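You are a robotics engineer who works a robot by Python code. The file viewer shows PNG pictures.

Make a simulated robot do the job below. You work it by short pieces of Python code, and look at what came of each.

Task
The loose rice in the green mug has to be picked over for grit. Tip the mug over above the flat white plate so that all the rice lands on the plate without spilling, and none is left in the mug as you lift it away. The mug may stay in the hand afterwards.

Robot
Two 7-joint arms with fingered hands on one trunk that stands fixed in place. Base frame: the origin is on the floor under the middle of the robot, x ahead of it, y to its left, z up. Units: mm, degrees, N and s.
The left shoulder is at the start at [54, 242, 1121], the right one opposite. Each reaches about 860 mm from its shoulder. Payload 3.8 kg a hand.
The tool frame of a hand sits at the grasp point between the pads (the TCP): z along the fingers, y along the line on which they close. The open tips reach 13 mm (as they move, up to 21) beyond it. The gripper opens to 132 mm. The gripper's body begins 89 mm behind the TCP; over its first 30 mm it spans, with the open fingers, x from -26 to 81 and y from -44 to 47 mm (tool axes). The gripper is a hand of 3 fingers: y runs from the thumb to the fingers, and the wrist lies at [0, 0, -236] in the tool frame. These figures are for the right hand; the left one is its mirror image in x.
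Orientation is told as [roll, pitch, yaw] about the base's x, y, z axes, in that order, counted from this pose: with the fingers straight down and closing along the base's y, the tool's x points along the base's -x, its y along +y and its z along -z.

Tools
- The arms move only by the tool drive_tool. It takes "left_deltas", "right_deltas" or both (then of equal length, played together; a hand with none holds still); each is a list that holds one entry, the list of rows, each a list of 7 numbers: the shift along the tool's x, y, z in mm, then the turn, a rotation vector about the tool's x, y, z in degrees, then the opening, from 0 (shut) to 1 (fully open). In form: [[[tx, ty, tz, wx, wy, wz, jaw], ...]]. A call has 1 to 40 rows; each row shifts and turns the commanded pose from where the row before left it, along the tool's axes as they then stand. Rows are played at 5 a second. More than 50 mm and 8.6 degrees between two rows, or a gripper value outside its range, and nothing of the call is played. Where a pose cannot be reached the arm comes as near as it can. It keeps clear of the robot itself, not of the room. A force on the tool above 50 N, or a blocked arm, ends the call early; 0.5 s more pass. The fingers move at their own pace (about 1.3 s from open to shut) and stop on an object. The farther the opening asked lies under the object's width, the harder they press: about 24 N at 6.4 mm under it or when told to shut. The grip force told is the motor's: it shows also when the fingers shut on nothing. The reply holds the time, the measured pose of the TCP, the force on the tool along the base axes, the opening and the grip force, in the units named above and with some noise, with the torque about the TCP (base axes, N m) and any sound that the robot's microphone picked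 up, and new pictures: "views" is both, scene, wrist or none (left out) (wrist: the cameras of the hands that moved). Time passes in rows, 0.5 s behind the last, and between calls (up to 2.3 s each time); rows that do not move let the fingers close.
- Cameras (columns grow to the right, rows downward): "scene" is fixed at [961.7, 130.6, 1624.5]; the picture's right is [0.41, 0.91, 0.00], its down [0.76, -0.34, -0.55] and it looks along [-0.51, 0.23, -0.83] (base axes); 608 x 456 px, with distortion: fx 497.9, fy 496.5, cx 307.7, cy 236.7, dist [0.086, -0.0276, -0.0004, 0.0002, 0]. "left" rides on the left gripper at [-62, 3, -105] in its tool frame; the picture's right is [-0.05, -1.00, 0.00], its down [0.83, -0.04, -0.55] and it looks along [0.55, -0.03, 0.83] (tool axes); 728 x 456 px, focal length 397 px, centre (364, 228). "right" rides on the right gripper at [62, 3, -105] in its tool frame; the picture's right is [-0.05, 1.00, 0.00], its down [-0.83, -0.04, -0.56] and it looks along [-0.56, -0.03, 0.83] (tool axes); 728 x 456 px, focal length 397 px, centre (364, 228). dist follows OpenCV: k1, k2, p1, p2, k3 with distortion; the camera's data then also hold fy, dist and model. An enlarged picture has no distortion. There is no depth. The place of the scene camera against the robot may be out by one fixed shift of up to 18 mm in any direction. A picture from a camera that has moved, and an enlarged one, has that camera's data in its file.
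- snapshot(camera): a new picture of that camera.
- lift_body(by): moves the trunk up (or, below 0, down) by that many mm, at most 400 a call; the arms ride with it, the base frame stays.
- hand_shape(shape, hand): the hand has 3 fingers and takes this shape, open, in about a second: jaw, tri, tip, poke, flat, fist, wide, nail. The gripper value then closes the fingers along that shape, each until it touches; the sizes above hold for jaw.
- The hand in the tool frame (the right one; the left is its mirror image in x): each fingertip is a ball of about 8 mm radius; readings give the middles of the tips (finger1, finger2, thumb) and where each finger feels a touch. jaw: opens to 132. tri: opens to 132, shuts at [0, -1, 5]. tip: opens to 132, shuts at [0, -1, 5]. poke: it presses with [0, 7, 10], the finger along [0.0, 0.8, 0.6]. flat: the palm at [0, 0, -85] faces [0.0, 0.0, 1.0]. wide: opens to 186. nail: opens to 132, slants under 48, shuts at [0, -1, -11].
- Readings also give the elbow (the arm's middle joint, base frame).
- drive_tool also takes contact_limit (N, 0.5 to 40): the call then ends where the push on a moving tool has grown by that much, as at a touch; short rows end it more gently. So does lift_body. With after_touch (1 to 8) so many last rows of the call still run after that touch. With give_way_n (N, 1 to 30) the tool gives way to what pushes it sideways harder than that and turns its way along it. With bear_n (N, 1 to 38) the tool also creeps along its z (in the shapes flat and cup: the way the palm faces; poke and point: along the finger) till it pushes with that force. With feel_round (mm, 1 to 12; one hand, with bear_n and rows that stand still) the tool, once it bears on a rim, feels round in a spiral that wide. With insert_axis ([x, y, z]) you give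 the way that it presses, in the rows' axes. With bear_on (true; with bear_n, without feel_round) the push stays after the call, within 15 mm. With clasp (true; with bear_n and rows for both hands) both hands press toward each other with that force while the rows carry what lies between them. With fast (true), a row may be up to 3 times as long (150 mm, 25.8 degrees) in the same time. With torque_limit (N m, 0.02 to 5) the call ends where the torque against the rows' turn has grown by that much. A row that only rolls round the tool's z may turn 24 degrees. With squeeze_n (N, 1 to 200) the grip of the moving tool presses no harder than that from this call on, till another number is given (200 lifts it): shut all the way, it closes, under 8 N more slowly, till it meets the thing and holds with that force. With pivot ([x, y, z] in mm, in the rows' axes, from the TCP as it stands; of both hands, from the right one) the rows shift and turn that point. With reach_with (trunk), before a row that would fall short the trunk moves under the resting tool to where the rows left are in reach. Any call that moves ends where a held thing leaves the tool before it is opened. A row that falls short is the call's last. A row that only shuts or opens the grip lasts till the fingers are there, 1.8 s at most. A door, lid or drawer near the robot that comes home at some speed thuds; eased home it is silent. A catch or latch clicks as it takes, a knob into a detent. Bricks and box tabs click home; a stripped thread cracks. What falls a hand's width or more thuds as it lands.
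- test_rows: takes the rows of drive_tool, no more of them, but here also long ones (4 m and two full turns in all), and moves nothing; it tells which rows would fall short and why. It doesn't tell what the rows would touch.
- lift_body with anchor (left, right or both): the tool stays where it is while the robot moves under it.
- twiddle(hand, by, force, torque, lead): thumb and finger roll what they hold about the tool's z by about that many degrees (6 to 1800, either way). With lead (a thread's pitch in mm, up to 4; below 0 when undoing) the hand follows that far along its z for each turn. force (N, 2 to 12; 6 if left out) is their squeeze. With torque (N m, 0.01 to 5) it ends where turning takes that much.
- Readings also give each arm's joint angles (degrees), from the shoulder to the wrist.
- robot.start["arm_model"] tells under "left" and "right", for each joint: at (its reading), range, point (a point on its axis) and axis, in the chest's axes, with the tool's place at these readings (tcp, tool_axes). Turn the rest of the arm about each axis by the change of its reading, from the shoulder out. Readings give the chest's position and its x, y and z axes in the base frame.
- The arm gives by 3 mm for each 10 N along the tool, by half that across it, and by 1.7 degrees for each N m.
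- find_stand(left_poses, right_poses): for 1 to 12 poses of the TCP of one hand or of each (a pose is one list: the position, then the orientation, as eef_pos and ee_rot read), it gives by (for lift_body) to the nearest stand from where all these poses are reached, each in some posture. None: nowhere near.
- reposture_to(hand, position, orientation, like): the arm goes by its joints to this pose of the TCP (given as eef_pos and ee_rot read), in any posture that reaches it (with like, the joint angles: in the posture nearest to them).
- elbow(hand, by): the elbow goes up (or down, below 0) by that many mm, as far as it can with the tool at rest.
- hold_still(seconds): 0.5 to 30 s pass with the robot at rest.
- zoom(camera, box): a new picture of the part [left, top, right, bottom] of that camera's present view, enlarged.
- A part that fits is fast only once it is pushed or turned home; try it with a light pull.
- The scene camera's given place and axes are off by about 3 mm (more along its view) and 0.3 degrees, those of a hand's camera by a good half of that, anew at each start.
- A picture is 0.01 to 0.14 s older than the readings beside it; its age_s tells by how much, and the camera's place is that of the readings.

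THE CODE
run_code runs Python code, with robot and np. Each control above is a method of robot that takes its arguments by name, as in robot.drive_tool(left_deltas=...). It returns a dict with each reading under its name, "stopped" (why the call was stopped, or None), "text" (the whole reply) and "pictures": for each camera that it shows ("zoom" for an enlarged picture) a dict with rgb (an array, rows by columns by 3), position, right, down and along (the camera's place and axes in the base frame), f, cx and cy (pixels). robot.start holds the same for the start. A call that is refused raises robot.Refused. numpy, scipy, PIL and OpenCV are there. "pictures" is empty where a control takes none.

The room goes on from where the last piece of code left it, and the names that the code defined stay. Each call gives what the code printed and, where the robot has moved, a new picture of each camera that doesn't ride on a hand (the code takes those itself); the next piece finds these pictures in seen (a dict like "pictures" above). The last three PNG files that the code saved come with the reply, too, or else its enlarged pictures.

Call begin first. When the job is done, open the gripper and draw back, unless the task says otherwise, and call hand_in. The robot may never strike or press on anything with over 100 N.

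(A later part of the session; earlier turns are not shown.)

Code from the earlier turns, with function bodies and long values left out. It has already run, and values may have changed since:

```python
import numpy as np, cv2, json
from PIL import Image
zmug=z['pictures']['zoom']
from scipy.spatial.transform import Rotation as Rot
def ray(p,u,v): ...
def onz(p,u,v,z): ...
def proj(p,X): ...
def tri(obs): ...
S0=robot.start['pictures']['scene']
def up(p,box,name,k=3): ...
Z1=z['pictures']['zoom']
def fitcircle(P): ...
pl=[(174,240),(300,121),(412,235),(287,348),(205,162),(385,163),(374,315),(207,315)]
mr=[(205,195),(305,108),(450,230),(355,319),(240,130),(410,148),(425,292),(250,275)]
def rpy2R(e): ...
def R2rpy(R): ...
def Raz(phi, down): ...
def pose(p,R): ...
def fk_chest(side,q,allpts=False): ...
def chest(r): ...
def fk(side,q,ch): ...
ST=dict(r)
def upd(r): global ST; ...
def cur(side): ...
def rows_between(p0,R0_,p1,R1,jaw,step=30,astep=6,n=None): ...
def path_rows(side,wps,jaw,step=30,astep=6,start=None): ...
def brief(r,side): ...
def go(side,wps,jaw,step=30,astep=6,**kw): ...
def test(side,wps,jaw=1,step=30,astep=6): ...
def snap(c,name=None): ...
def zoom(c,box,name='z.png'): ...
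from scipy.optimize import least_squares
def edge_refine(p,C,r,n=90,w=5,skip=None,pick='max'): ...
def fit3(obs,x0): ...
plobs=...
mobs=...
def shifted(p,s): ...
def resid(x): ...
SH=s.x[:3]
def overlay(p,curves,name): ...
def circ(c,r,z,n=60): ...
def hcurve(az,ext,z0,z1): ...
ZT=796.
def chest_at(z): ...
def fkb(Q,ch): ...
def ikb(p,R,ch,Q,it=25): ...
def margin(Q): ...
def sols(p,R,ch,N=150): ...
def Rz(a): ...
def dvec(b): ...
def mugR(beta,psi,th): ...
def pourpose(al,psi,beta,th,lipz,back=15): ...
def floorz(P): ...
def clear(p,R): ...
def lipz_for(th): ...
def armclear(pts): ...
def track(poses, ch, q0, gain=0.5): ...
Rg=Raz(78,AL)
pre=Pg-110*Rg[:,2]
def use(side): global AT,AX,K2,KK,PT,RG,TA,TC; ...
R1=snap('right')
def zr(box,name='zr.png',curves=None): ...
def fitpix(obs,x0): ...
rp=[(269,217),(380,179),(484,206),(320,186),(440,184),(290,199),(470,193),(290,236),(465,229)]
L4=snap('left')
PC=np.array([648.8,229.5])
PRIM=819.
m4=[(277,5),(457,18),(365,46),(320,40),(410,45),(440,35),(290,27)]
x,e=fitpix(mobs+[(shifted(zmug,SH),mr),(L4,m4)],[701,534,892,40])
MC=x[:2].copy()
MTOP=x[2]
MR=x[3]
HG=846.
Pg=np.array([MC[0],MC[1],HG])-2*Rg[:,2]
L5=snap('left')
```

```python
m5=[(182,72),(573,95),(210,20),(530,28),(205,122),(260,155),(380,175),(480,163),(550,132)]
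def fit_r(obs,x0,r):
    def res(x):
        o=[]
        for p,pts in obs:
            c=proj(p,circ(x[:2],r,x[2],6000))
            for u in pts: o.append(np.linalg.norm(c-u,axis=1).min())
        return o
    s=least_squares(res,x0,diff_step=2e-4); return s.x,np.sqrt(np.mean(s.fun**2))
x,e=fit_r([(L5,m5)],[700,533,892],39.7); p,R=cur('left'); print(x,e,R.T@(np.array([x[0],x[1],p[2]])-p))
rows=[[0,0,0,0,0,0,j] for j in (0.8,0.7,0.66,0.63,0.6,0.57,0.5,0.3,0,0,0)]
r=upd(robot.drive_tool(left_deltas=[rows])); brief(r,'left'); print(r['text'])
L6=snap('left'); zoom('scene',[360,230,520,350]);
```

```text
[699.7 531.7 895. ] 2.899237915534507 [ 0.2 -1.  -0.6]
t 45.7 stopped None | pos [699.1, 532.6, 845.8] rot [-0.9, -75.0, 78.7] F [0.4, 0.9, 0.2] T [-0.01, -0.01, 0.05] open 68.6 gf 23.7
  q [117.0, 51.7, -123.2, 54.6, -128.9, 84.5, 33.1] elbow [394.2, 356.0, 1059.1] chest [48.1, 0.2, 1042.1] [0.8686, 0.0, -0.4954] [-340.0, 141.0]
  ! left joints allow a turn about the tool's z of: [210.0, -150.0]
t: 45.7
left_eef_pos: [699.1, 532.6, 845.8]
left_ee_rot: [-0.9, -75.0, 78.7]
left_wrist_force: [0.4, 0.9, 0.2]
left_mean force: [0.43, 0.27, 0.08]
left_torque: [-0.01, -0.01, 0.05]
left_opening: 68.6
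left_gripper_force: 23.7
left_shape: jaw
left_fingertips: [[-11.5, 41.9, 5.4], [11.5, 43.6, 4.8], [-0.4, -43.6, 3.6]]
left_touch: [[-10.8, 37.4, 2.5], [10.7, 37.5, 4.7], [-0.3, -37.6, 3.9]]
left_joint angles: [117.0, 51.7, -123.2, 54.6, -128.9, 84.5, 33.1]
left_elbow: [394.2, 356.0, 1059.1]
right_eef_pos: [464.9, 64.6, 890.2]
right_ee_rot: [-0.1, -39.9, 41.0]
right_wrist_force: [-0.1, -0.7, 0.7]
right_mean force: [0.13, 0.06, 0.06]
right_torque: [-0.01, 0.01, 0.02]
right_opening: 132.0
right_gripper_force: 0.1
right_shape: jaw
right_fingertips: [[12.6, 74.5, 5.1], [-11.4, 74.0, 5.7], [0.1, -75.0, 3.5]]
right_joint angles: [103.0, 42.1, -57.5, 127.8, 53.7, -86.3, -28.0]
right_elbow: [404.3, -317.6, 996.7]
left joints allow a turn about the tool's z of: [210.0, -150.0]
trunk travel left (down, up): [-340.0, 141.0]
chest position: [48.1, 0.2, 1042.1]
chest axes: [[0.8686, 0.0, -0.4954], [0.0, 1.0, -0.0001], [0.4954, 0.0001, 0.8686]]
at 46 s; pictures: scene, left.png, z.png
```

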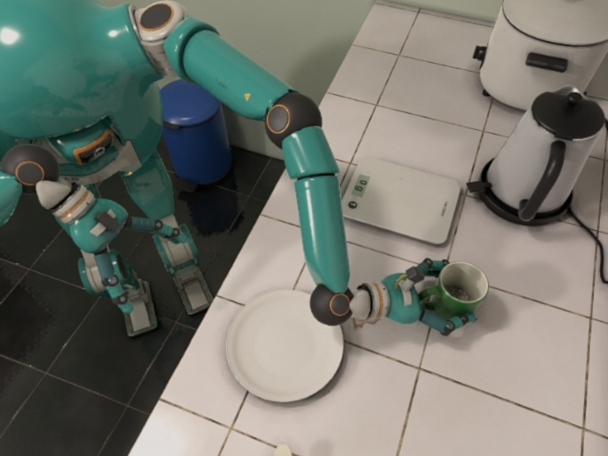

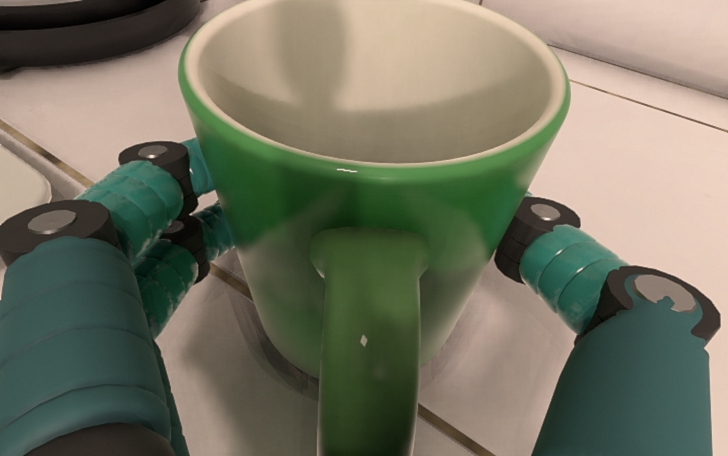

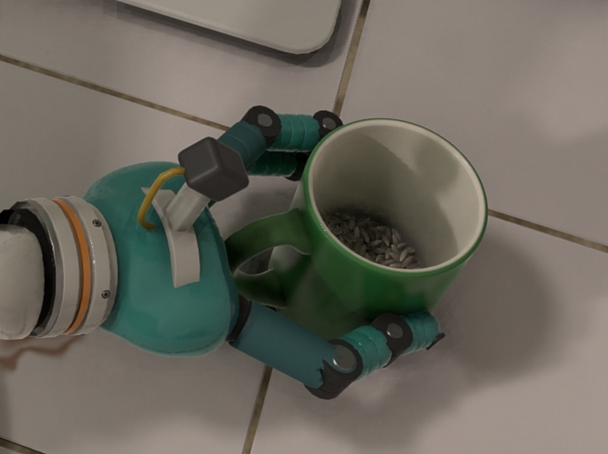

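```python
pG,RGr=cur('left')
# mug frame in the tool frame: origin at the rim's centre, z up the axis, x away from the handle
RIMC=RGr.T@(np.array([699.5,532.0,893.5])-pG); RM_T=RGr.T@Rz(78.5); MR=39.3; MH=96.5
go('left',[(pG+[0,0,15],RGr)],0,step=4)
go('left',[(pG+[0,0,70],RGr)],0,step=10)
r=upd(robot.hold_still(seconds=1)); print(r['left_mean force'],r['left_torque'],r['left_touch'])
L7=snap('left')
def mugcurves(p=None,R=None):
    if p is None: p,R=cur('left')
    c=p+R@RIMC; M=R@RM_T
    return [c+circ((0,0),MR,0)@M.T,c+circ((0,0),MR-2,-MH)@M.T]
zr([400,200,660,363],curves=mugcurves());
```

```text
t 47.0 stopped None | pos [699.9, 531.6, 861.8] rot [-0.7, -75.0, 78.7] F [1.1, -0.3, -3.6] T [0.06, 0.01, 0.03] open 68.2 gf 24.0
  q [118.7, 52.8, -123.2, 56.2, -129.0, 85.4, 32.2] elbow [392.1, 360.4, 1065.4] chest [48.2, 0.3, 1042.1] [0.8686, -0.0001, -0.4955] [-340.0, 141.0]
  ! left joints allow a turn about the tool's z of: [210.0, -150.0]
t 48.7 stopped None | pos [698.5, 534.2, 914.1] rot [-0.8, -75.0, 78.8] F [-0.1, 1.0, -2.3] T [0.02, 0.03, -0.03] open 68.1 gf 24.1
  q [126.4, 57.4, -122.9, 61.5, -129.3, 88.5, 27.8] elbow [382.4, 372.3, 1095.9] chest [50.4, 0.4, 1032.8] [0.8631, -0.0001, -0.5051] [-334.0, 147.0]
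  ! left joints allow a turn about the tool's z of: [200.0, -160.0]
[0.0, 0.12, -2.89] [0.04, -0.03, -0.01] [[-10.5, 37.4, 0.9], [11.2, 37.7, 4.9], [-0.2, -37.7, 3.8]]
at 50 s; pictures: scene, left.png, zr.png
```

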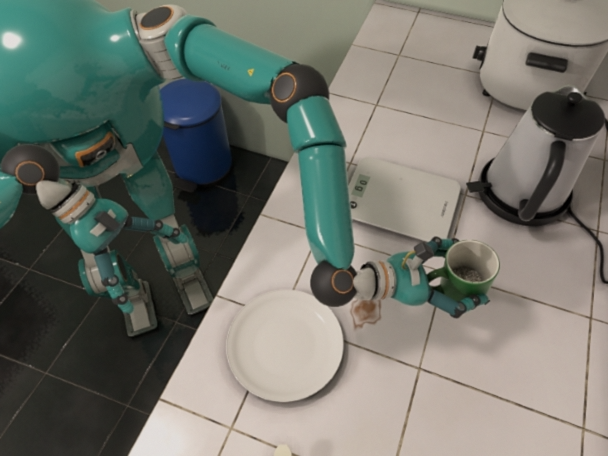

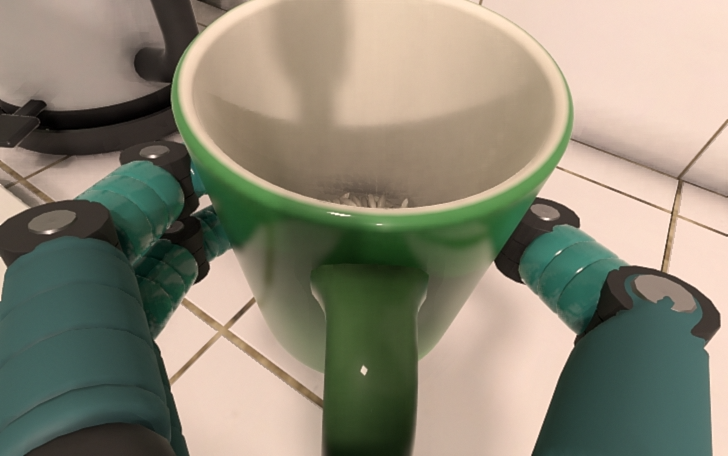

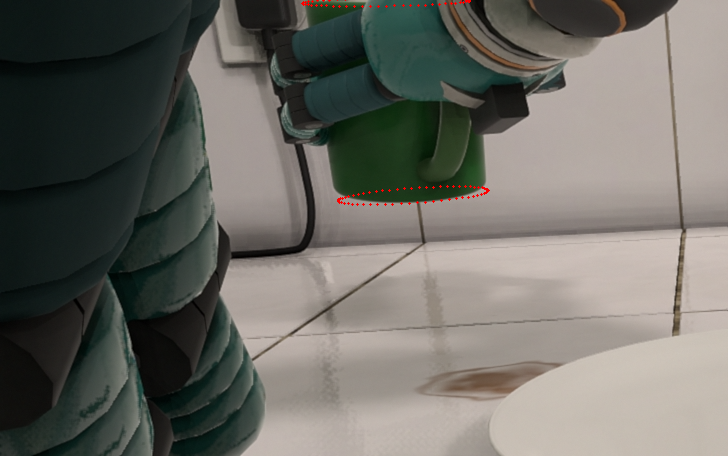

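```python
def toolcam(pic,st):
    p=np.array(st['left_eef_pos']);R=rpy2R(st['left_ee_rot']); q=dict(pic)
    q['position']=R.T@(np.array(pic['position'])-p)
    for k in ('right','down','along'): q[k]=R.T@np.array(pic[k])
    return q
TCAM=toolcam(L7,ST); print({k:v for k,v in TCAM.items() if k!='rgb'})
def inner_edge(pic):
    # boundary between the white inside and the green outside
    im=pic['rgb'].astype(float); g=im[...,1]-im[...,0]
    g=cv2.GaussianBlur(g,(0,0),1.0); pts=[]
    c=np.array([375.,80.])
    for a in np.radians(np.arange(-30,211,6)):
        s=np.arange(30,260,.5); P=c+s[:,None]*[np.cos(a),np.sin(a)]
        ok=(P[:,1]>2)&(P[:,1]<450); P=P[ok]
        v=cv2.remap(g.astype(np.float32),P[:,0].astype(np.float32)[None],P[:,1].astype(np.float32)[None],cv2.INTER_LINEAR)[0]
        i=np.where(v>8)[0]
        if len(i): pts.append(P[i[0]])
    return np.array(pts)
def fitmug(pic,rin=37.3,x0=None):
    pts=inner_edge(pic)
    def res(x):
        M=Rot.from_rotvec([0,x[3],x[4]],degrees=True).as_matrix()@RM_T; n=M[:,2]; o=[]
        for u,v in pts:
            O,d=ray(TCAM,u,v); X=O+d*((x[:3]-O)@n)/(d@n); o.append(np.linalg.norm(X-x[:3])-rin)
        return o+[0.2*x[4]]
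    s=least_squares(res,np.r_[RIMC,0,0] if x0 is None else x0,loss='soft_l1',f_scale=.3); return s.x,np.std(s.fun),len(pts)
print(RIMC)
for pic in (L5,L6,L7): print(fitmug(pic),inner_edge(pic)[:,1].max())
for i in range(2):
    r=upd(robot.hold_still(seconds=3)); L8=snap('left'); print(fitmug(L8),inner_edge(L8)[:,1].max(),r['left_touch'],r['left_opening'])
zoom('scene',[360,210,520,330]);
```

```text
{'position': array([ -62.9,    2.9, -103.6]), 'right': array([-0.1, -1. , -0. ]), 'down': array([ 0.8, -0. , -0.6]), 'along': array([ 0.6, -0. ,  0.8]), 'f': 396.9, 'cx': 364.0, 'cy': 228.0, 'age_s': 0.055}
[-45.9  -0.7 -12.8]
(array([-49.5,  -1.4, -15.2,  -0.7,  -0. ]), np.float64(0.039086891398277306), 32) 163.21744517582593
(array([-49. ,  -0.7, -15.4,  -0.6,   0.1]), np.float64(0.026709928022495145), 31) 166.0769888645749
(array([-46.6,  -0.5, -20.2,  -6.2,  -0.3]), np.float64(0.038460677344008355), 31) 214.26045587471688
(array([-46.6,  -0.5, -20.2,  -6.3,  -0.3]), np.float64(0.0380669122640197), 31) 214.26045587471688 [[-10.6, 36.8, 1.2], [11.2, 38.0, 5.0], [0.2, -38.0, 4.2]] 68.1
(array([-46.6,  -0.5, -20.2,  -6.1,  -0.2]), np.float64(0.03154010222510406), 31) 214.26045587471688 [[-11.5, 36.6, 2.5], [10.9, 38.0, 4.5], [0.1, -38.1, 3.2]] 68.1
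at 56 s; pictures: scene, left.png, z.png
```

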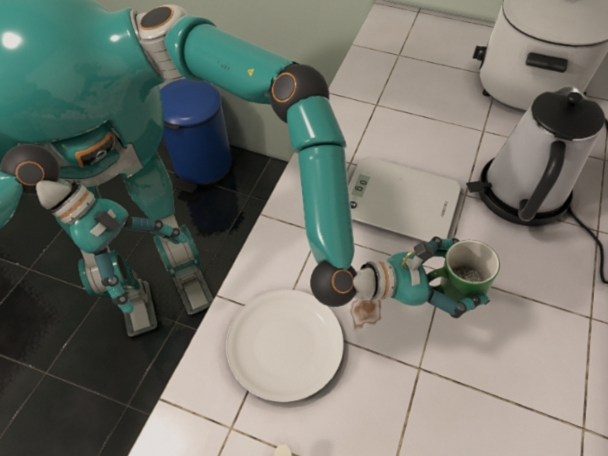

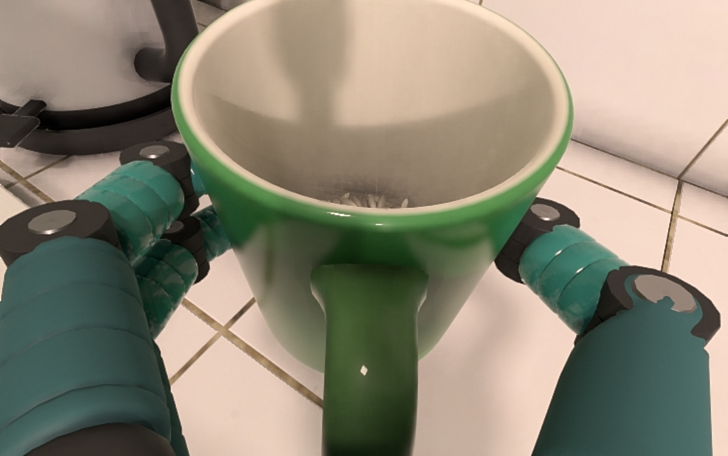

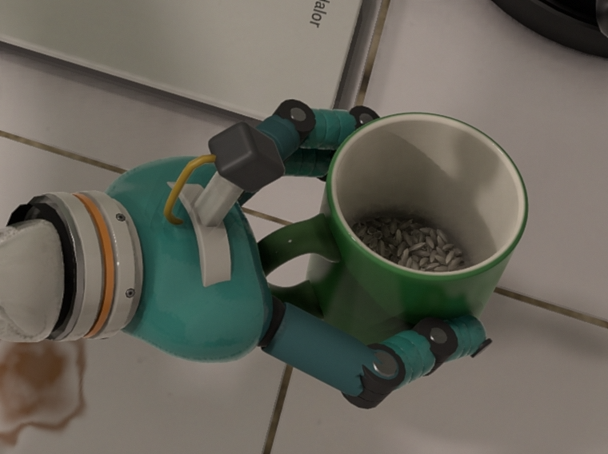

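```python
x0fit=fitmug(L5)[0]; RIMC0=RIMC.copy(); RM_T0=RM_T.copy()
RM_base=RM_T.copy()
def fitmug(pic,rin=37.3):
    pts=inner_edge(pic)
    def res(x):
        M=Rot.from_rotvec([0,x[3],x[4]],degrees=True).as_matrix()@RM_base; n=M[:,2]; o=[]
        for u,v in pts:
            O,d=ray(TCAM,u,v); X=O+d*((x[:3]-O)@n)/(d@n); o.append(np.linalg.norm(X-x[:3])-rin)
        return o+[0.2*x[4]]
    s=least_squares(res,np.r_[RIMC0,0,0],loss='soft_l1',f_scale=.3); return s.x,np.std(s.fun),len(pts)
def setmug(pic):
    global RIMC,RM_T
    x,e,n=fitmug(pic); print('mug in hand',x,round(e,2),n)
    RIMC=x[:3]+0.6*(RIMC0-x0fit[:3]); RM_T=Rot.from_rotvec([0,x[3]+0.4,x[4]],degrees=True).as_matrix()@RM_base
setmug(L8)
PSI=12;BETA=86
def ppose(th,lipz,back=20):
    Rm=mugR(BETA,PSI,th); R=Rm@RM_T.T
    lip=np.array([PC[0],PC[1],lipz])-back*dvec(BETA)
    return lip-Rm@(MR*dvec(PSI))-R@RIMC,R
def mugstate():
    p,R=cur('left'); M=R@RM_T; c=p+R@RIMC; rim=c+circ((0,0),MR,0,360)@M.T
    return 'tilt %.1f az %.0f lip %s'%(np.degrees(np.arccos(M[2,2])),np.degrees(np.arctan2(M[1,2],M[0,2])),rim[np.argmin(rim[:,2])])
wps=[ppose(20,950,0),ppose(45,915)]
test('left',wps+[ppose(70,870),ppose(90,828),ppose(110,815),ppose(130,820),ppose(155,835)],0,step=48,astep=8)
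print(wps[0][0],wps[1][0])
```

```text
mug in hand [-46.6  -0.5 -20.2  -6.1  -0.2] 0.03 31
29 every row is in reach
left fingertips at the last pose, as now bent (base frame): [[608.0, 214.0, 879.0], [605.0, 212.0, 903.0], [692.0, 226.0, 898.0]]
[645.5 177.9 917.5] [643.5 149.1 907.4]
at 56 s; pictures: scene
```

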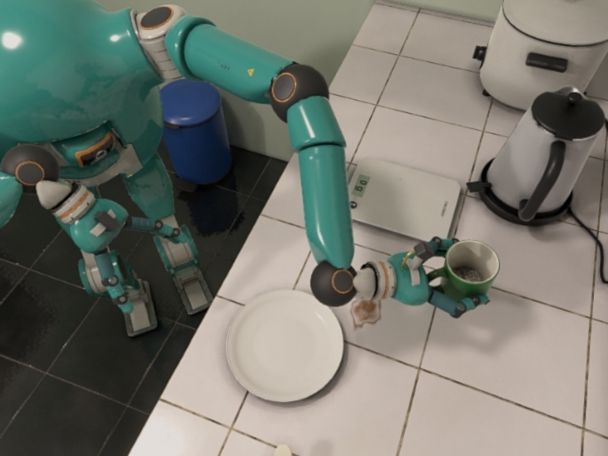

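```python
go('left',wps,0,step=14,astep=3)
print(mugstate(),ST['left_touch'])
L9=snap('left'); setmug(L9); print(mugstate())
zr([230,130,560,390],curves=mugcurves());
```

```text
t 63.0 stopped None | pos [642.1, 151.7, 908.7] rot [-9.8, -24.7, 80.8] F [0.5, 0.2, -2.9] T [0.02, 0.02, -0.03] open 67.8 gf 23.6
  q [137.5, 45.3, -98.5, 75.8, -90.3, 93.0, 45.2] elbow [397.8, 289.3, 1150.6] chest [50.2, -0.5, 1030.7] [0.8618, -0.0001, -0.5072] [-334.0, 147.0]
  ! left joints allow a turn about the tool's z of: [210.0, -120.0]
tilt 45.0 az 86 lip [646.3 212.2 916.3] [[-10.9, 36.7, 1.9], [10.4, 36.8, 5.5], [0.8, -38.2, 4.2]]
mug in hand [-45.5  -0.5 -22.3  -9.1  -0.2] 0.03 28
tilt 42.0 az 87 lip [645.1 211.8 919.3]
at 63 s; pictures: scene, left.png, zr.png
```

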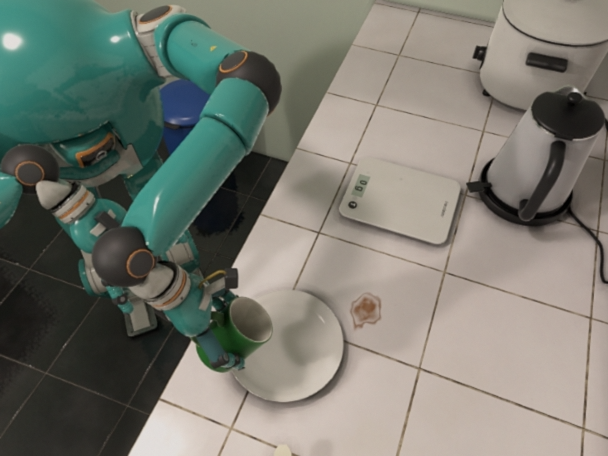

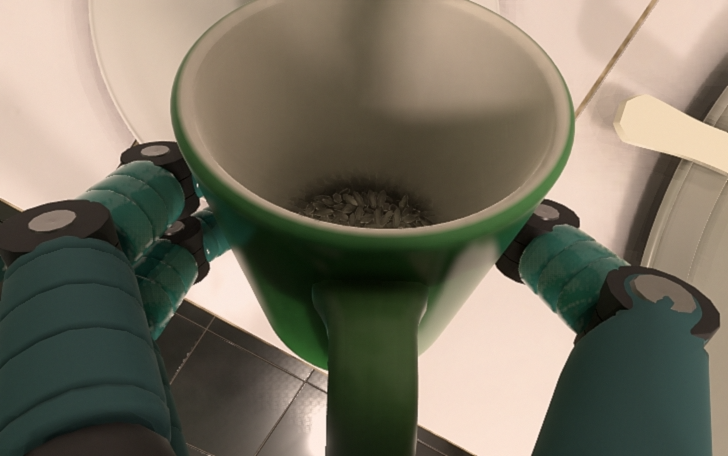

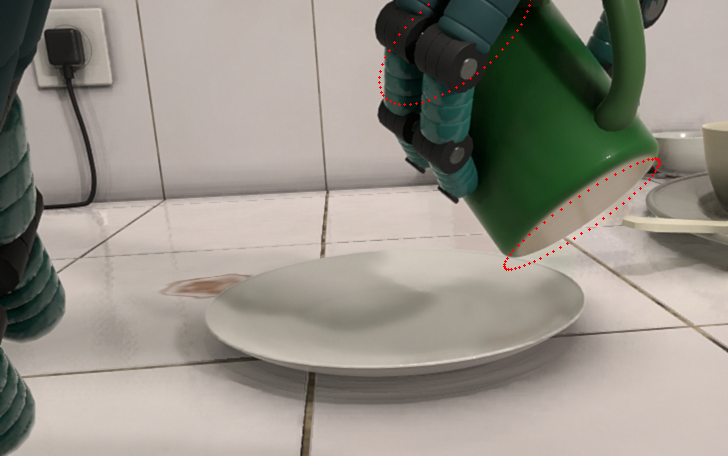

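```python
def tipto(seq,step=3,astep=1.5,back=20,**kw):
    # seq: list of (tilt, lip z[, back]); the lip stays on its line
    p,R=cur('left'); M=R@RM_T; th0=np.degrees(np.arccos(M[2,2])); lip=p+R@RIMC+M@(MR*dvec(PSI))
    z0=lip[2]; b0=-(lip[:2]-PC)@dvec(BETA)[:2]; W=[]
    for s in seq:
        th1,z1=s[:2]; b1=s[2] if len(s)>2 else back
        n=int(max(1,np.ceil(max(abs(th1-th0)/astep,abs(z1-z0)/step,abs(b1-b0)/step))))
        for k in range(1,n+1):
            f=k/n; W.append(ppose(th0+(th1-th0)*f,z0+(z1-z0)*f,b0+(b1-b0)*f))
        th0,z0,b0=th1,z1,b1
    return go('left',W,0,step=45,astep=8,**kw)
def look(box=[250,130,530,340]):
    global LL,RR
    LL=snap('left'); setmug(LL); print(mugstate(),ST.get('left_touch'))
    RR=zr(box,curves=mugcurves())
tipto([(70,868)],step=4,astep=2)
r=upd(robot.hold_still(seconds=1)); print(r['left_mean force'])
look()
```

```text
t 66.4 stopped None | pos [643.4, 148.9, 886.7] rot [-11.8, 3.0, 81.0] F [0.0, 0.2, -3.8] T [0.03, -0.04, 0.03] open 67.8 gf 24.1
  q [128.3, 59.5, -88.8, 80.9, -79.7, 76.2, 40.3] elbow [378.8, 371.5, 1124.5] chest [49.5, 0.1, 1034.9] [0.8638, 0.0, -0.5038] [-334.0, 147.0]
  ! left joints allow a turn about the tool's z of: [210.0, -130.0]
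[-0.02, -0.17, -3.35]
mug in hand [-45.7  -0.5 -22.4  -9.1  -0.2] 0.04 28
tilt 69.8 az 86 lip [648.4 208.  868. ] [[-11.8, 36.5, 1.6], [11.4, 38.9, 4.5], [0.9, -38.0, 4.0]]
at 67 s; pictures: scene, left.png, zr.png
```

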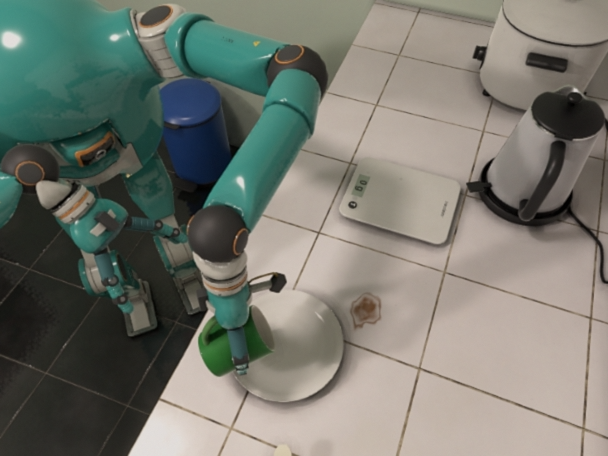

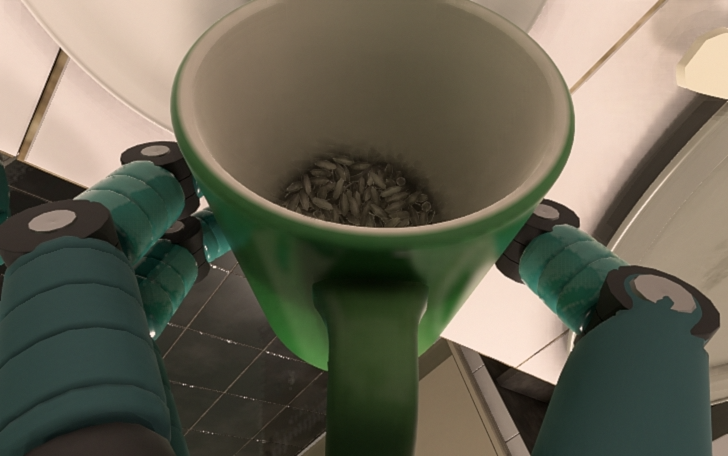

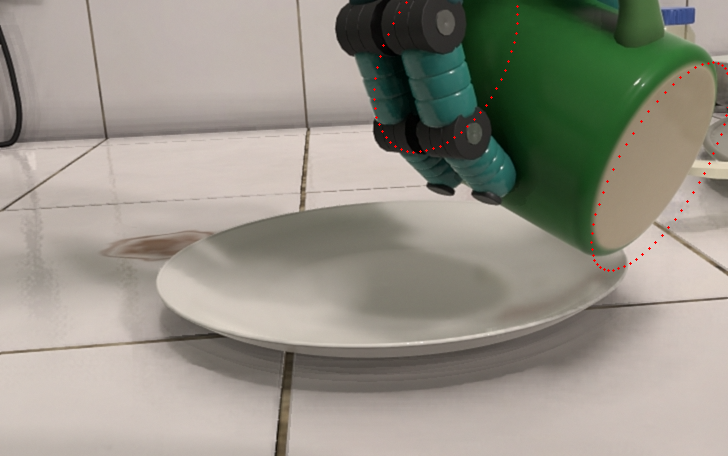

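```python
tipto([(85,836,15)],step=2.5,astep=1.2)
r=upd(robot.hold_still(seconds=1)); print(r['left_mean force'])
look()
zoom('scene',[180,270,360,405]);
```

```text
t 70.6 stopped None | pos [643.6, 163.1, 868.1] rot [-13.2, 18.6, 80.8] F [0.0, -0.3, -4.1] T [0.02, 0.01, -0.01] open 67.8 gf 23.6
  q [119.2, 67.1, -82.6, 82.0, -70.9, 66.5, 32.1] elbow [356.7, 414.7, 1095.8] chest [49.6, 0.1, 1034.9] [0.8638, 0.0, -0.5039] [-334.0, 147.0]
  ! left joints allow a turn about the tool's z of: [200.0, -170.0]
[-0.01, 0.01, -3.35]
mug in hand [-45.7  -0.5 -22.4  -8.7  -0.2] 0.03 28
tilt 85.8 az 86 lip [646.6 213.8 834.3] [[-11.1, 36.6, 1.6], [11.8, 38.3, 4.6], [-0.2, -37.4, 4.2]]
at 72 s; pictures: scene, left.png, zr.png, z.png
```

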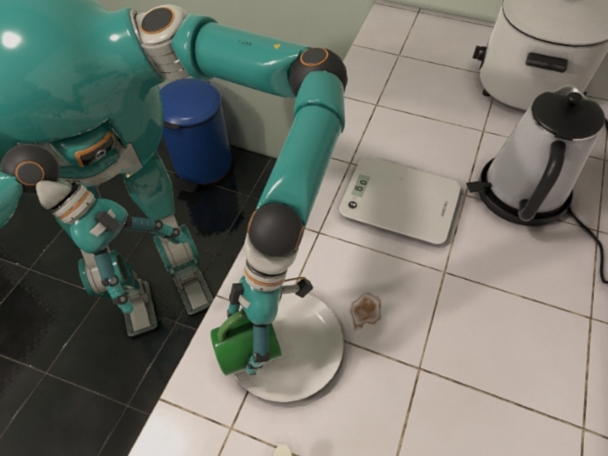

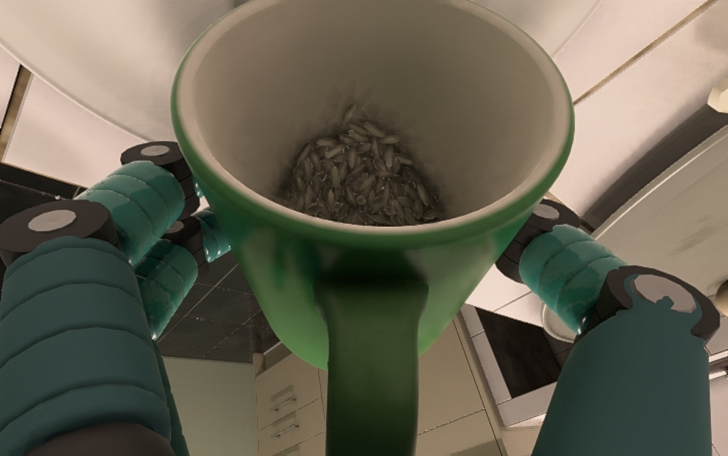

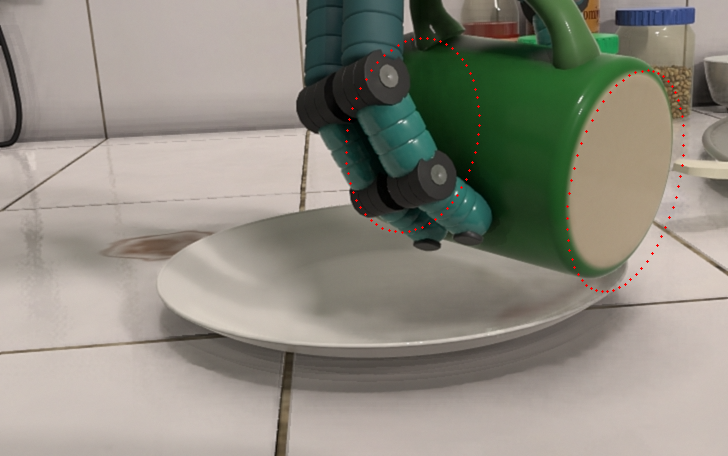

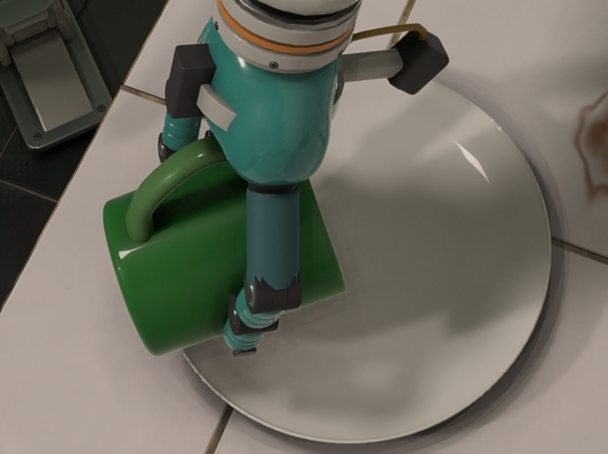

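```python
tipto([(93,823,15),(100,816,15)],step=1.2,astep=0.6)
r=upd(robot.hold_still(seconds=1)); print(r['left_mean force'])
look()
zoom('scene',[200,275,380,410]);
```

```text
t 76.7 stopped None | pos [646.7, 173.4, 862.6] rot [-15.3, 32.6, 80.1] F [0.1, -0.3, -2.9] T [0.01, -0.01, 0.01] open 67.8 gf 24.3
  q [109.9, 71.3, -75.8, 79.7, -59.0, 60.9, 20.9] elbow [340.6, 445.0, 1063.5] chest [49.6, 0.3, 1034.9] [0.8638, -0.0001, -0.5039] [-334.0, 147.0]
  ! left joints allow a turn about the tool's z of: [200.0, -180.0]
[-0.05, -0.25, -3.49]
mug in hand [-45.8  -0.5 -22.3  -8.9  -0.3] 0.03 29
tilt 99.8 az 86 lip [649.2 214.5 817.4] [[-11.5, 36.8, 2.3], [10.5, 38.2, 5.0], [-0.2, -38.2, 3.7]]
at 78 s; pictures: scene, left.png, zr.png, z.png
```

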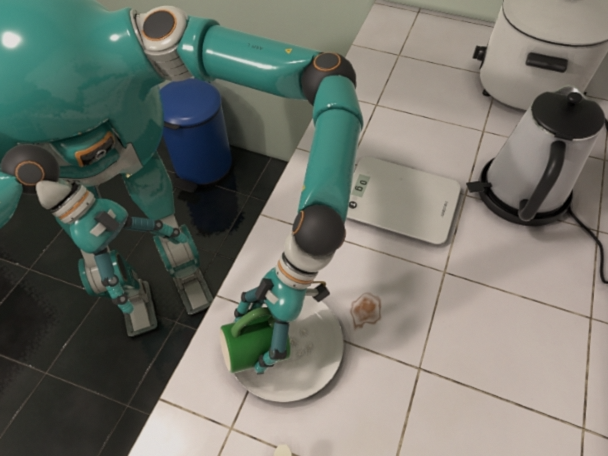

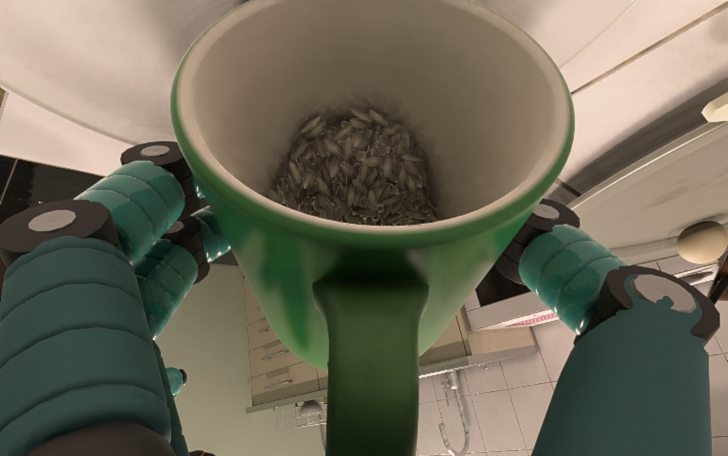

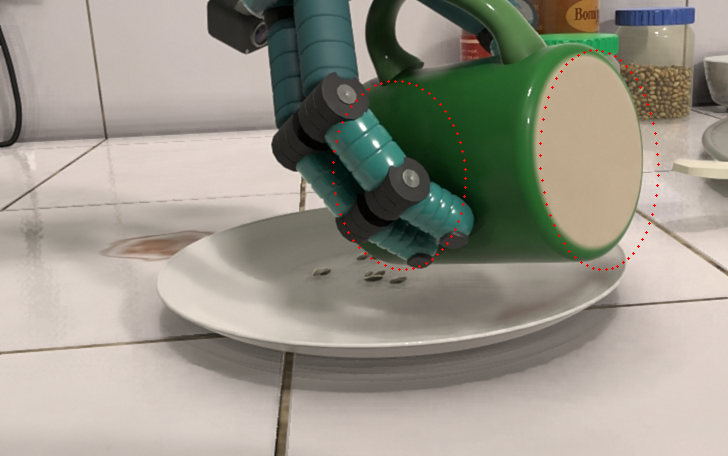

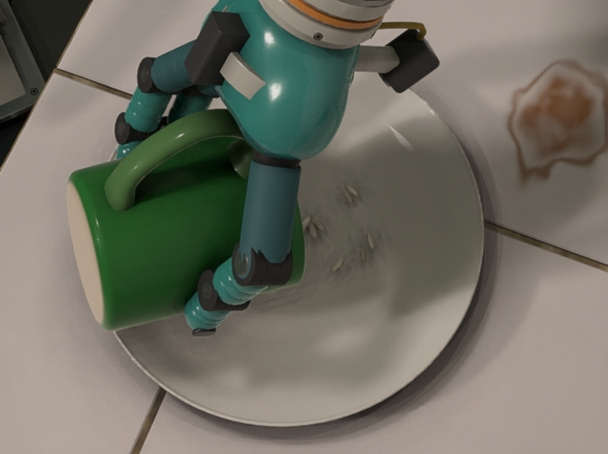

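```python
ZS=zoom('scene',[200,275,380,410])
print(tri([(RR,727-322,455-271),(shifted(ZS,SH),351,191)]), tri([(RR,727-397,455-280),(shifted(ZS,SH),318,231)]))
tipto([(109,815,17)],step=1.0,astep=0.35)
r=upd(robot.hold_still(seconds=1)); print(r['left_mean force'])
look()
zoom('scene',[200,275,380,410]);
```

```text
(array([642.1, 267.2, 807.6]), [0.35557878783461727, 0.3555787878346899]) (array([657. , 239.8, 805.2]), [4.494447025997504, 4.494447025997702])
t 83.3 stopped None | pos [643.6, 179.8, 864.6] rot [-15.8, 41.3, 79.4] F [-0.3, -0.2, -4.1] T [0.0, 0.0, -0.04] open 68.3 gf 24.0
  q [104.1, 72.4, -71.0, 76.9, -50.1, 60.7, 13.3] elbow [334.4, 456.1, 1048.4] chest [49.6, 0.1, 1034.9] [0.8638, 0.0, -0.5039] [-334.0, 147.0]
  ! left joints allow a turn about the tool's z of: [190.0, -190.0]
[-0.01, -0.15, -3.0]
mug in hand [-46.7  -1.  -21.   -7.4   0. ] 0.03 29
tilt 109.9 az 85 lip [646.3 212.8 812.7] [[-11.0, 35.6, 2.9], [11.7, 36.3, 4.1], [0.4, -38.7, 4.1]]
at 84 s; pictures: scene, left.png, zr.png, z.png
```

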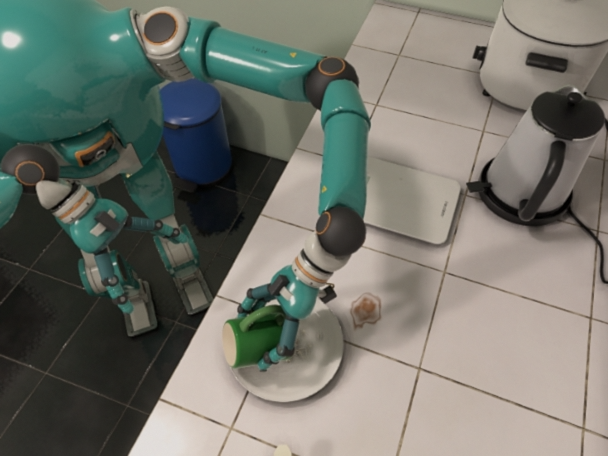

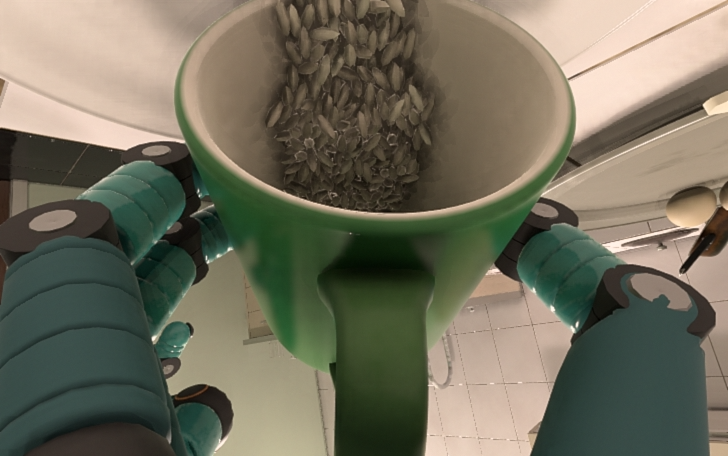

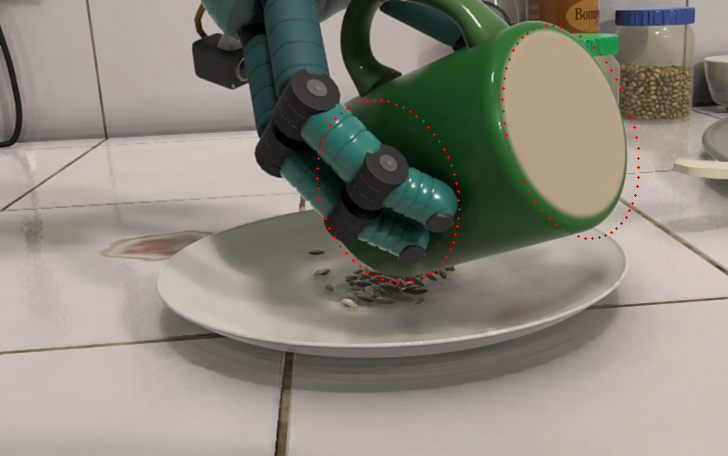

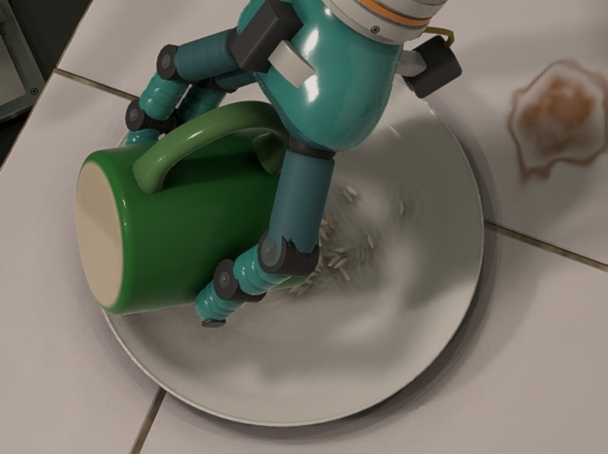

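```python
tipto([(113,819,18),(120,823,20)],step=0.6,astep=0.45)
r=upd(robot.hold_still(seconds=1)); print(r['left_mean force'])
look()
zoom('scene',[200,275,380,410]);
```

```text
t 90.1 stopped None | pos [646.1, 186.9, 878.7] rot [-17.6, 51.7, 78.9] F [-0.1, -0.2, -2.9] T [-0.02, 0.01, 0.03] open 68.3 gf 24.2
  q [100.4, 73.5, -68.2, 73.4, -38.2, 61.0, 5.6] elbow [326.4, 461.7, 1035.0] chest [51.2, -0.2, 1032.2] [0.862, 0.0, -0.5068] [-334.0, 147.0]
  ! left joints allow a turn about the tool's z of: [190.0, -200.0]
[0.18, -0.05, -3.15]
mug in hand [-46.5  -1.  -20.8  -6.9   0.1] 0.03 29
tilt 120.7 az 86 lip [647.9 209.2 821.9] [[-11.2, 35.8, 2.7], [11.1, 36.8, 4.5], [-0.8, -38.1, 4.7]]
at 91 s; pictures: scene, left.png, zr.png, z.png
```

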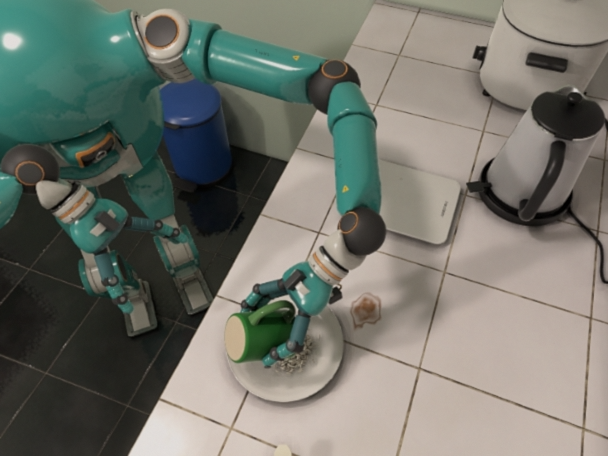

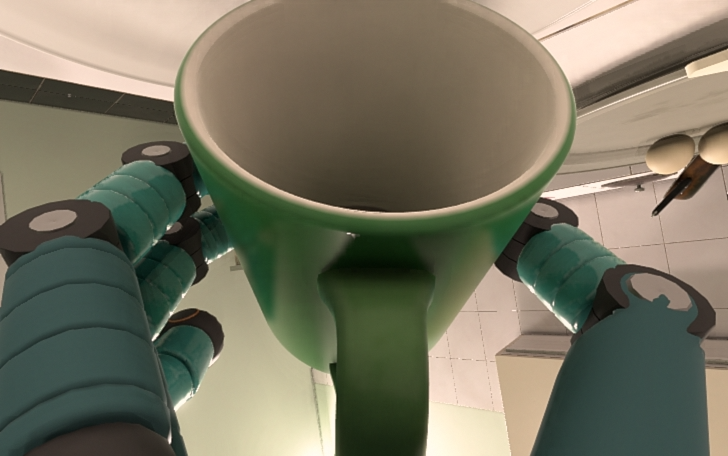

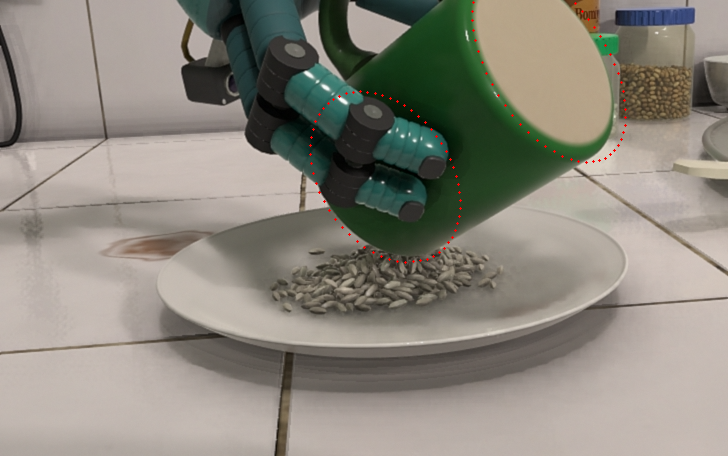

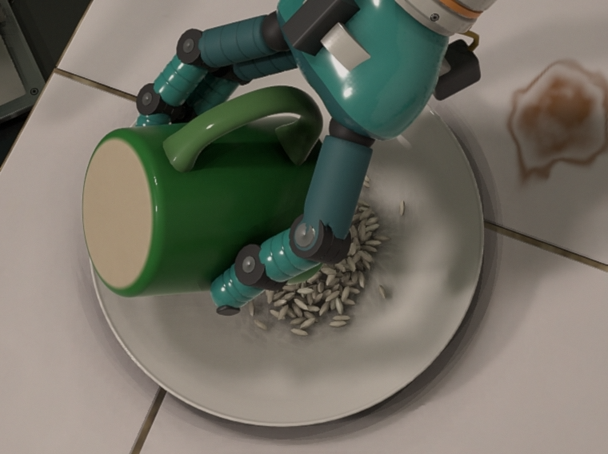

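```python
HS2=np.array([[-66,3,-108,28],[0,0,-110,35],[0,0,-170,45],[0,0,-236,52],[12,75,-48,18],[-12,75,-48,18],[0,-75,-48,18]],float)
for th,z in ((130,830),(140,840),(150,855)):
    p,R=ppose(th,z,20); P=p+HS2[:,:3]@R.T; print(th,(P[:,2]-HS2[:,3]).round(),P[0],P[3])
test('left',[ppose(130,830),ppose(140,840),ppose(150,855)],0)
```

```text
130 [853. 905. 923. 946. 892. 871. 906.] [635.1 322.4 881.4] [612.4 403.3 998.4]
140 [843. 899. 908. 921. 899. 876. 908.] [635.6 329.6 871.2] [614.2 429.6 972.7]
150 [837. 896. 894. 896. 908. 885. 912.] [635.8 333.2 865.1] [615.6 449.3 947.9]
6 every row is in reach
left fingertips at the last pose, as now bent (base frame): [[609.0, 209.0, 899.0], [606.0, 206.0, 923.0], [692.0, 218.0, 920.0]]
at 91 s; pictures: scene
```

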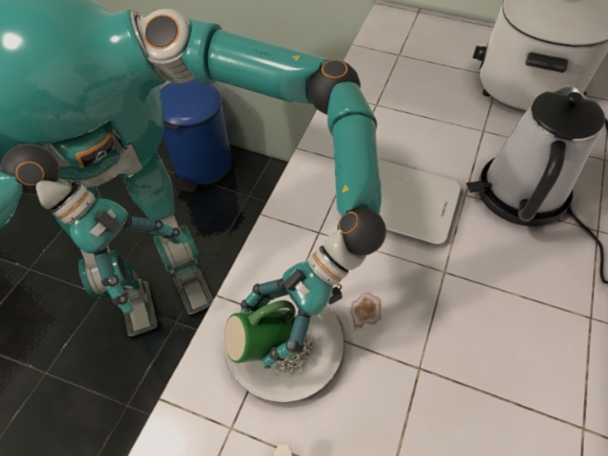

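```python
tipto([(130,830,20),(140,840,20),(150,854,20)],step=2,astep=1.3)
r=upd(robot.hold_still(seconds=2)); print(r['left_mean force'])
look([240,130,540,360])
zoom('scene',[200,275,380,410]);
```

```text
t 96.4 stopped None | pos [648.2, 216.7, 914.4] rot [-36.3, 80.3, 61.2] F [-0.4, -0.5, -3.8] T [0.01, 0.0, 0.0] open 68.3 gf 24.3
  q [85.8, 69.1, -53.7, 59.2, -13.3, 72.7, -9.0] elbow [321.2, 464.2, 977.3] chest [51.3, -0.2, 1032.2] [0.862, 0.0, -0.5069] [-334.0, 147.0]
  ! left joints allow a turn about the tool's z of: [180.0, -200.0]
[-0.06, -0.14, -2.81]
mug in hand [-46.7  -1.  -20.5  -6.3   0.1] 0.03 30
tilt 150.7 az 86 lip [647.5 207.9 853.4] [[-11.1, 35.3, 2.7], [11.4, 37.3, 3.7], [-0.1, -37.5, 3.9]]
at 98 s; pictures: scene, left.png, zr.png, z.png
```

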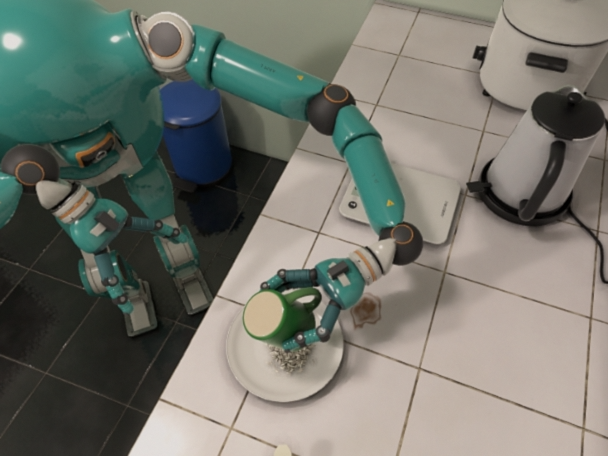

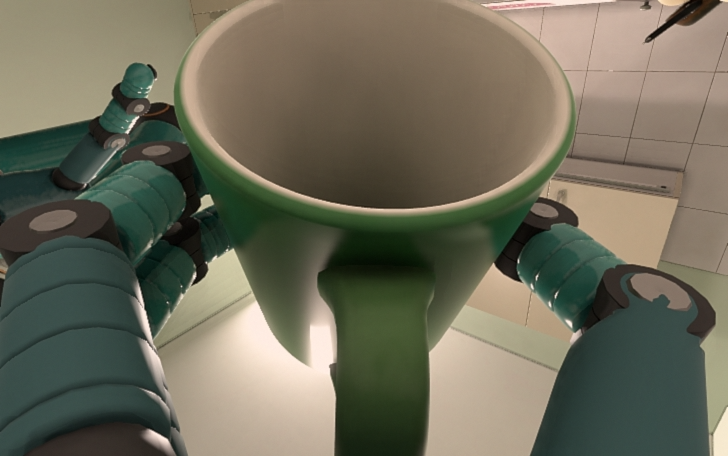

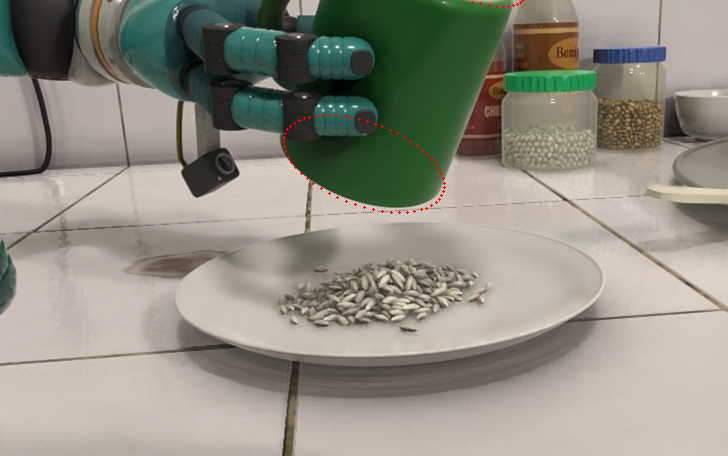

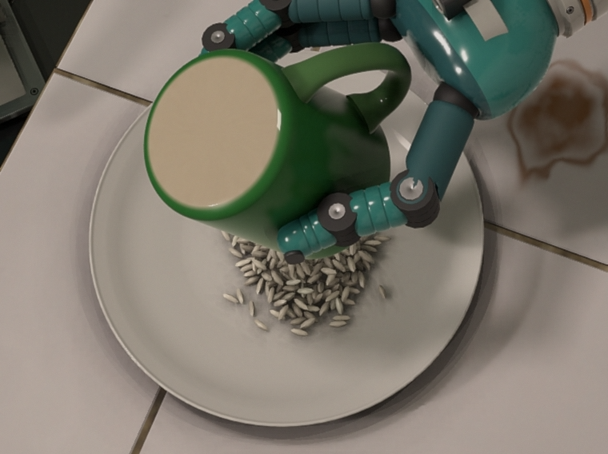

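```python
W=[ppose(150,870),ppose(120,880),ppose(90,890),ppose(60,920),ppose(35,960,-20)]
# mouth toward the scene camera
c=np.array([690,400,985.]); ax=np.array(S0['position'])+SH-c; ax/=np.linalg.norm(ax)
rv=np.cross([0,0,1],ax); rv=rv/np.linalg.norm(rv)*np.arccos(ax[2]); print(np.degrees(np.arccos(ax[2])))
def mugpose(c,M): R=M@RM_T.T; return c-R@RIMC,R
Mv=Rot.from_rotvec(rv*0.7).as_matrix()@Rz(78)
W2=[mugpose(c,Mv)]
test('left',W+W2,0,step=48,astep=8)
test('left',W+[mugpose(np.array([700,520,985.]),Rot.from_rotvec(rv*0.4).as_matrix()@Rz(70))],0,step=48,astep=8)
```

```text
30.588740000913944
24 every row is in reach
left fingertips at the last pose, as now bent (base frame): [[644.0, 428.0, 965.0], [635.0, 425.0, 943.0], [719.0, 410.0, 928.0]]
25 every row is in reach
left fingertips at the last pose, as now bent (base frame): [[660.0, 550.0, 957.0], [653.0, 545.0, 935.0], [735.0, 518.0, 930.0]]
at 98 s; pictures: scene
```

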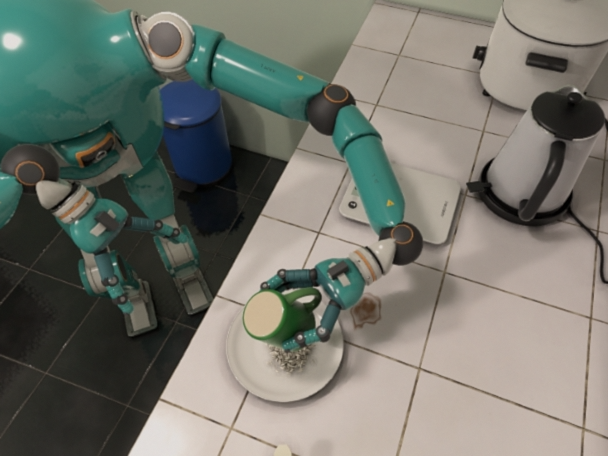

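```python
go('left',W,0,step=12,astep=3.5)
LL=snap('left'); setmug(LL)
go('left',[mugpose(c,Mv)],0,step=14,astep=3)
u=proj(shifted(S0,SH),c)[0]
zoom('scene',[u[0]-60,u[1]-45,u[0]+60,u[1]+45],'zm.png')
zoom('scene',[190,275,380,417],'zp.png')
zr([230,110,530,298]);
```

```text
t 106.1 stopped None | pos [646.0, 190.2, 943.3] rot [-9.5, -34.1, 81.1] F [-0.2, -0.3, -2.6] T [0.04, 0.02, 0.0] open 68.1 gf 23.3
  q [139.8, 46.4, -100.5, 76.1, -94.9, 99.0, 41.9] elbow [389.5, 290.6, 1164.7] chest [49.9, -0.1, 1032.2] [0.863, 0.0001, -0.5052] [-334.0, 147.0]
  ! left joints allow a turn about the tool's z of: [210.0, -130.0]
mug in hand [-45.   -0.7 -22.3  -9.3   0.1] 0.03 29
t 109.8 stopped None | pos [678.4, 414.9, 940.7] rot [57.0, -68.6, 24.2] F [0.0, -0.4, -3.0] T [0.03, -0.01, -0.02] open 68.2 gf 24.4
  q [132.3, 44.6, -127.1, 63.6, -118.5, 103.6, 16.0] elbow [405.7, 299.9, 1118.8] chest [49.6, -0.6, 1037.2] [0.8649, -0.0001, -0.502] [-334.0, 147.0]
  ! left joints allow a turn about the tool's z of: [190.0, -160.0]
at 110 s; pictures: scene, zm.png, zp.png, zr.png
```

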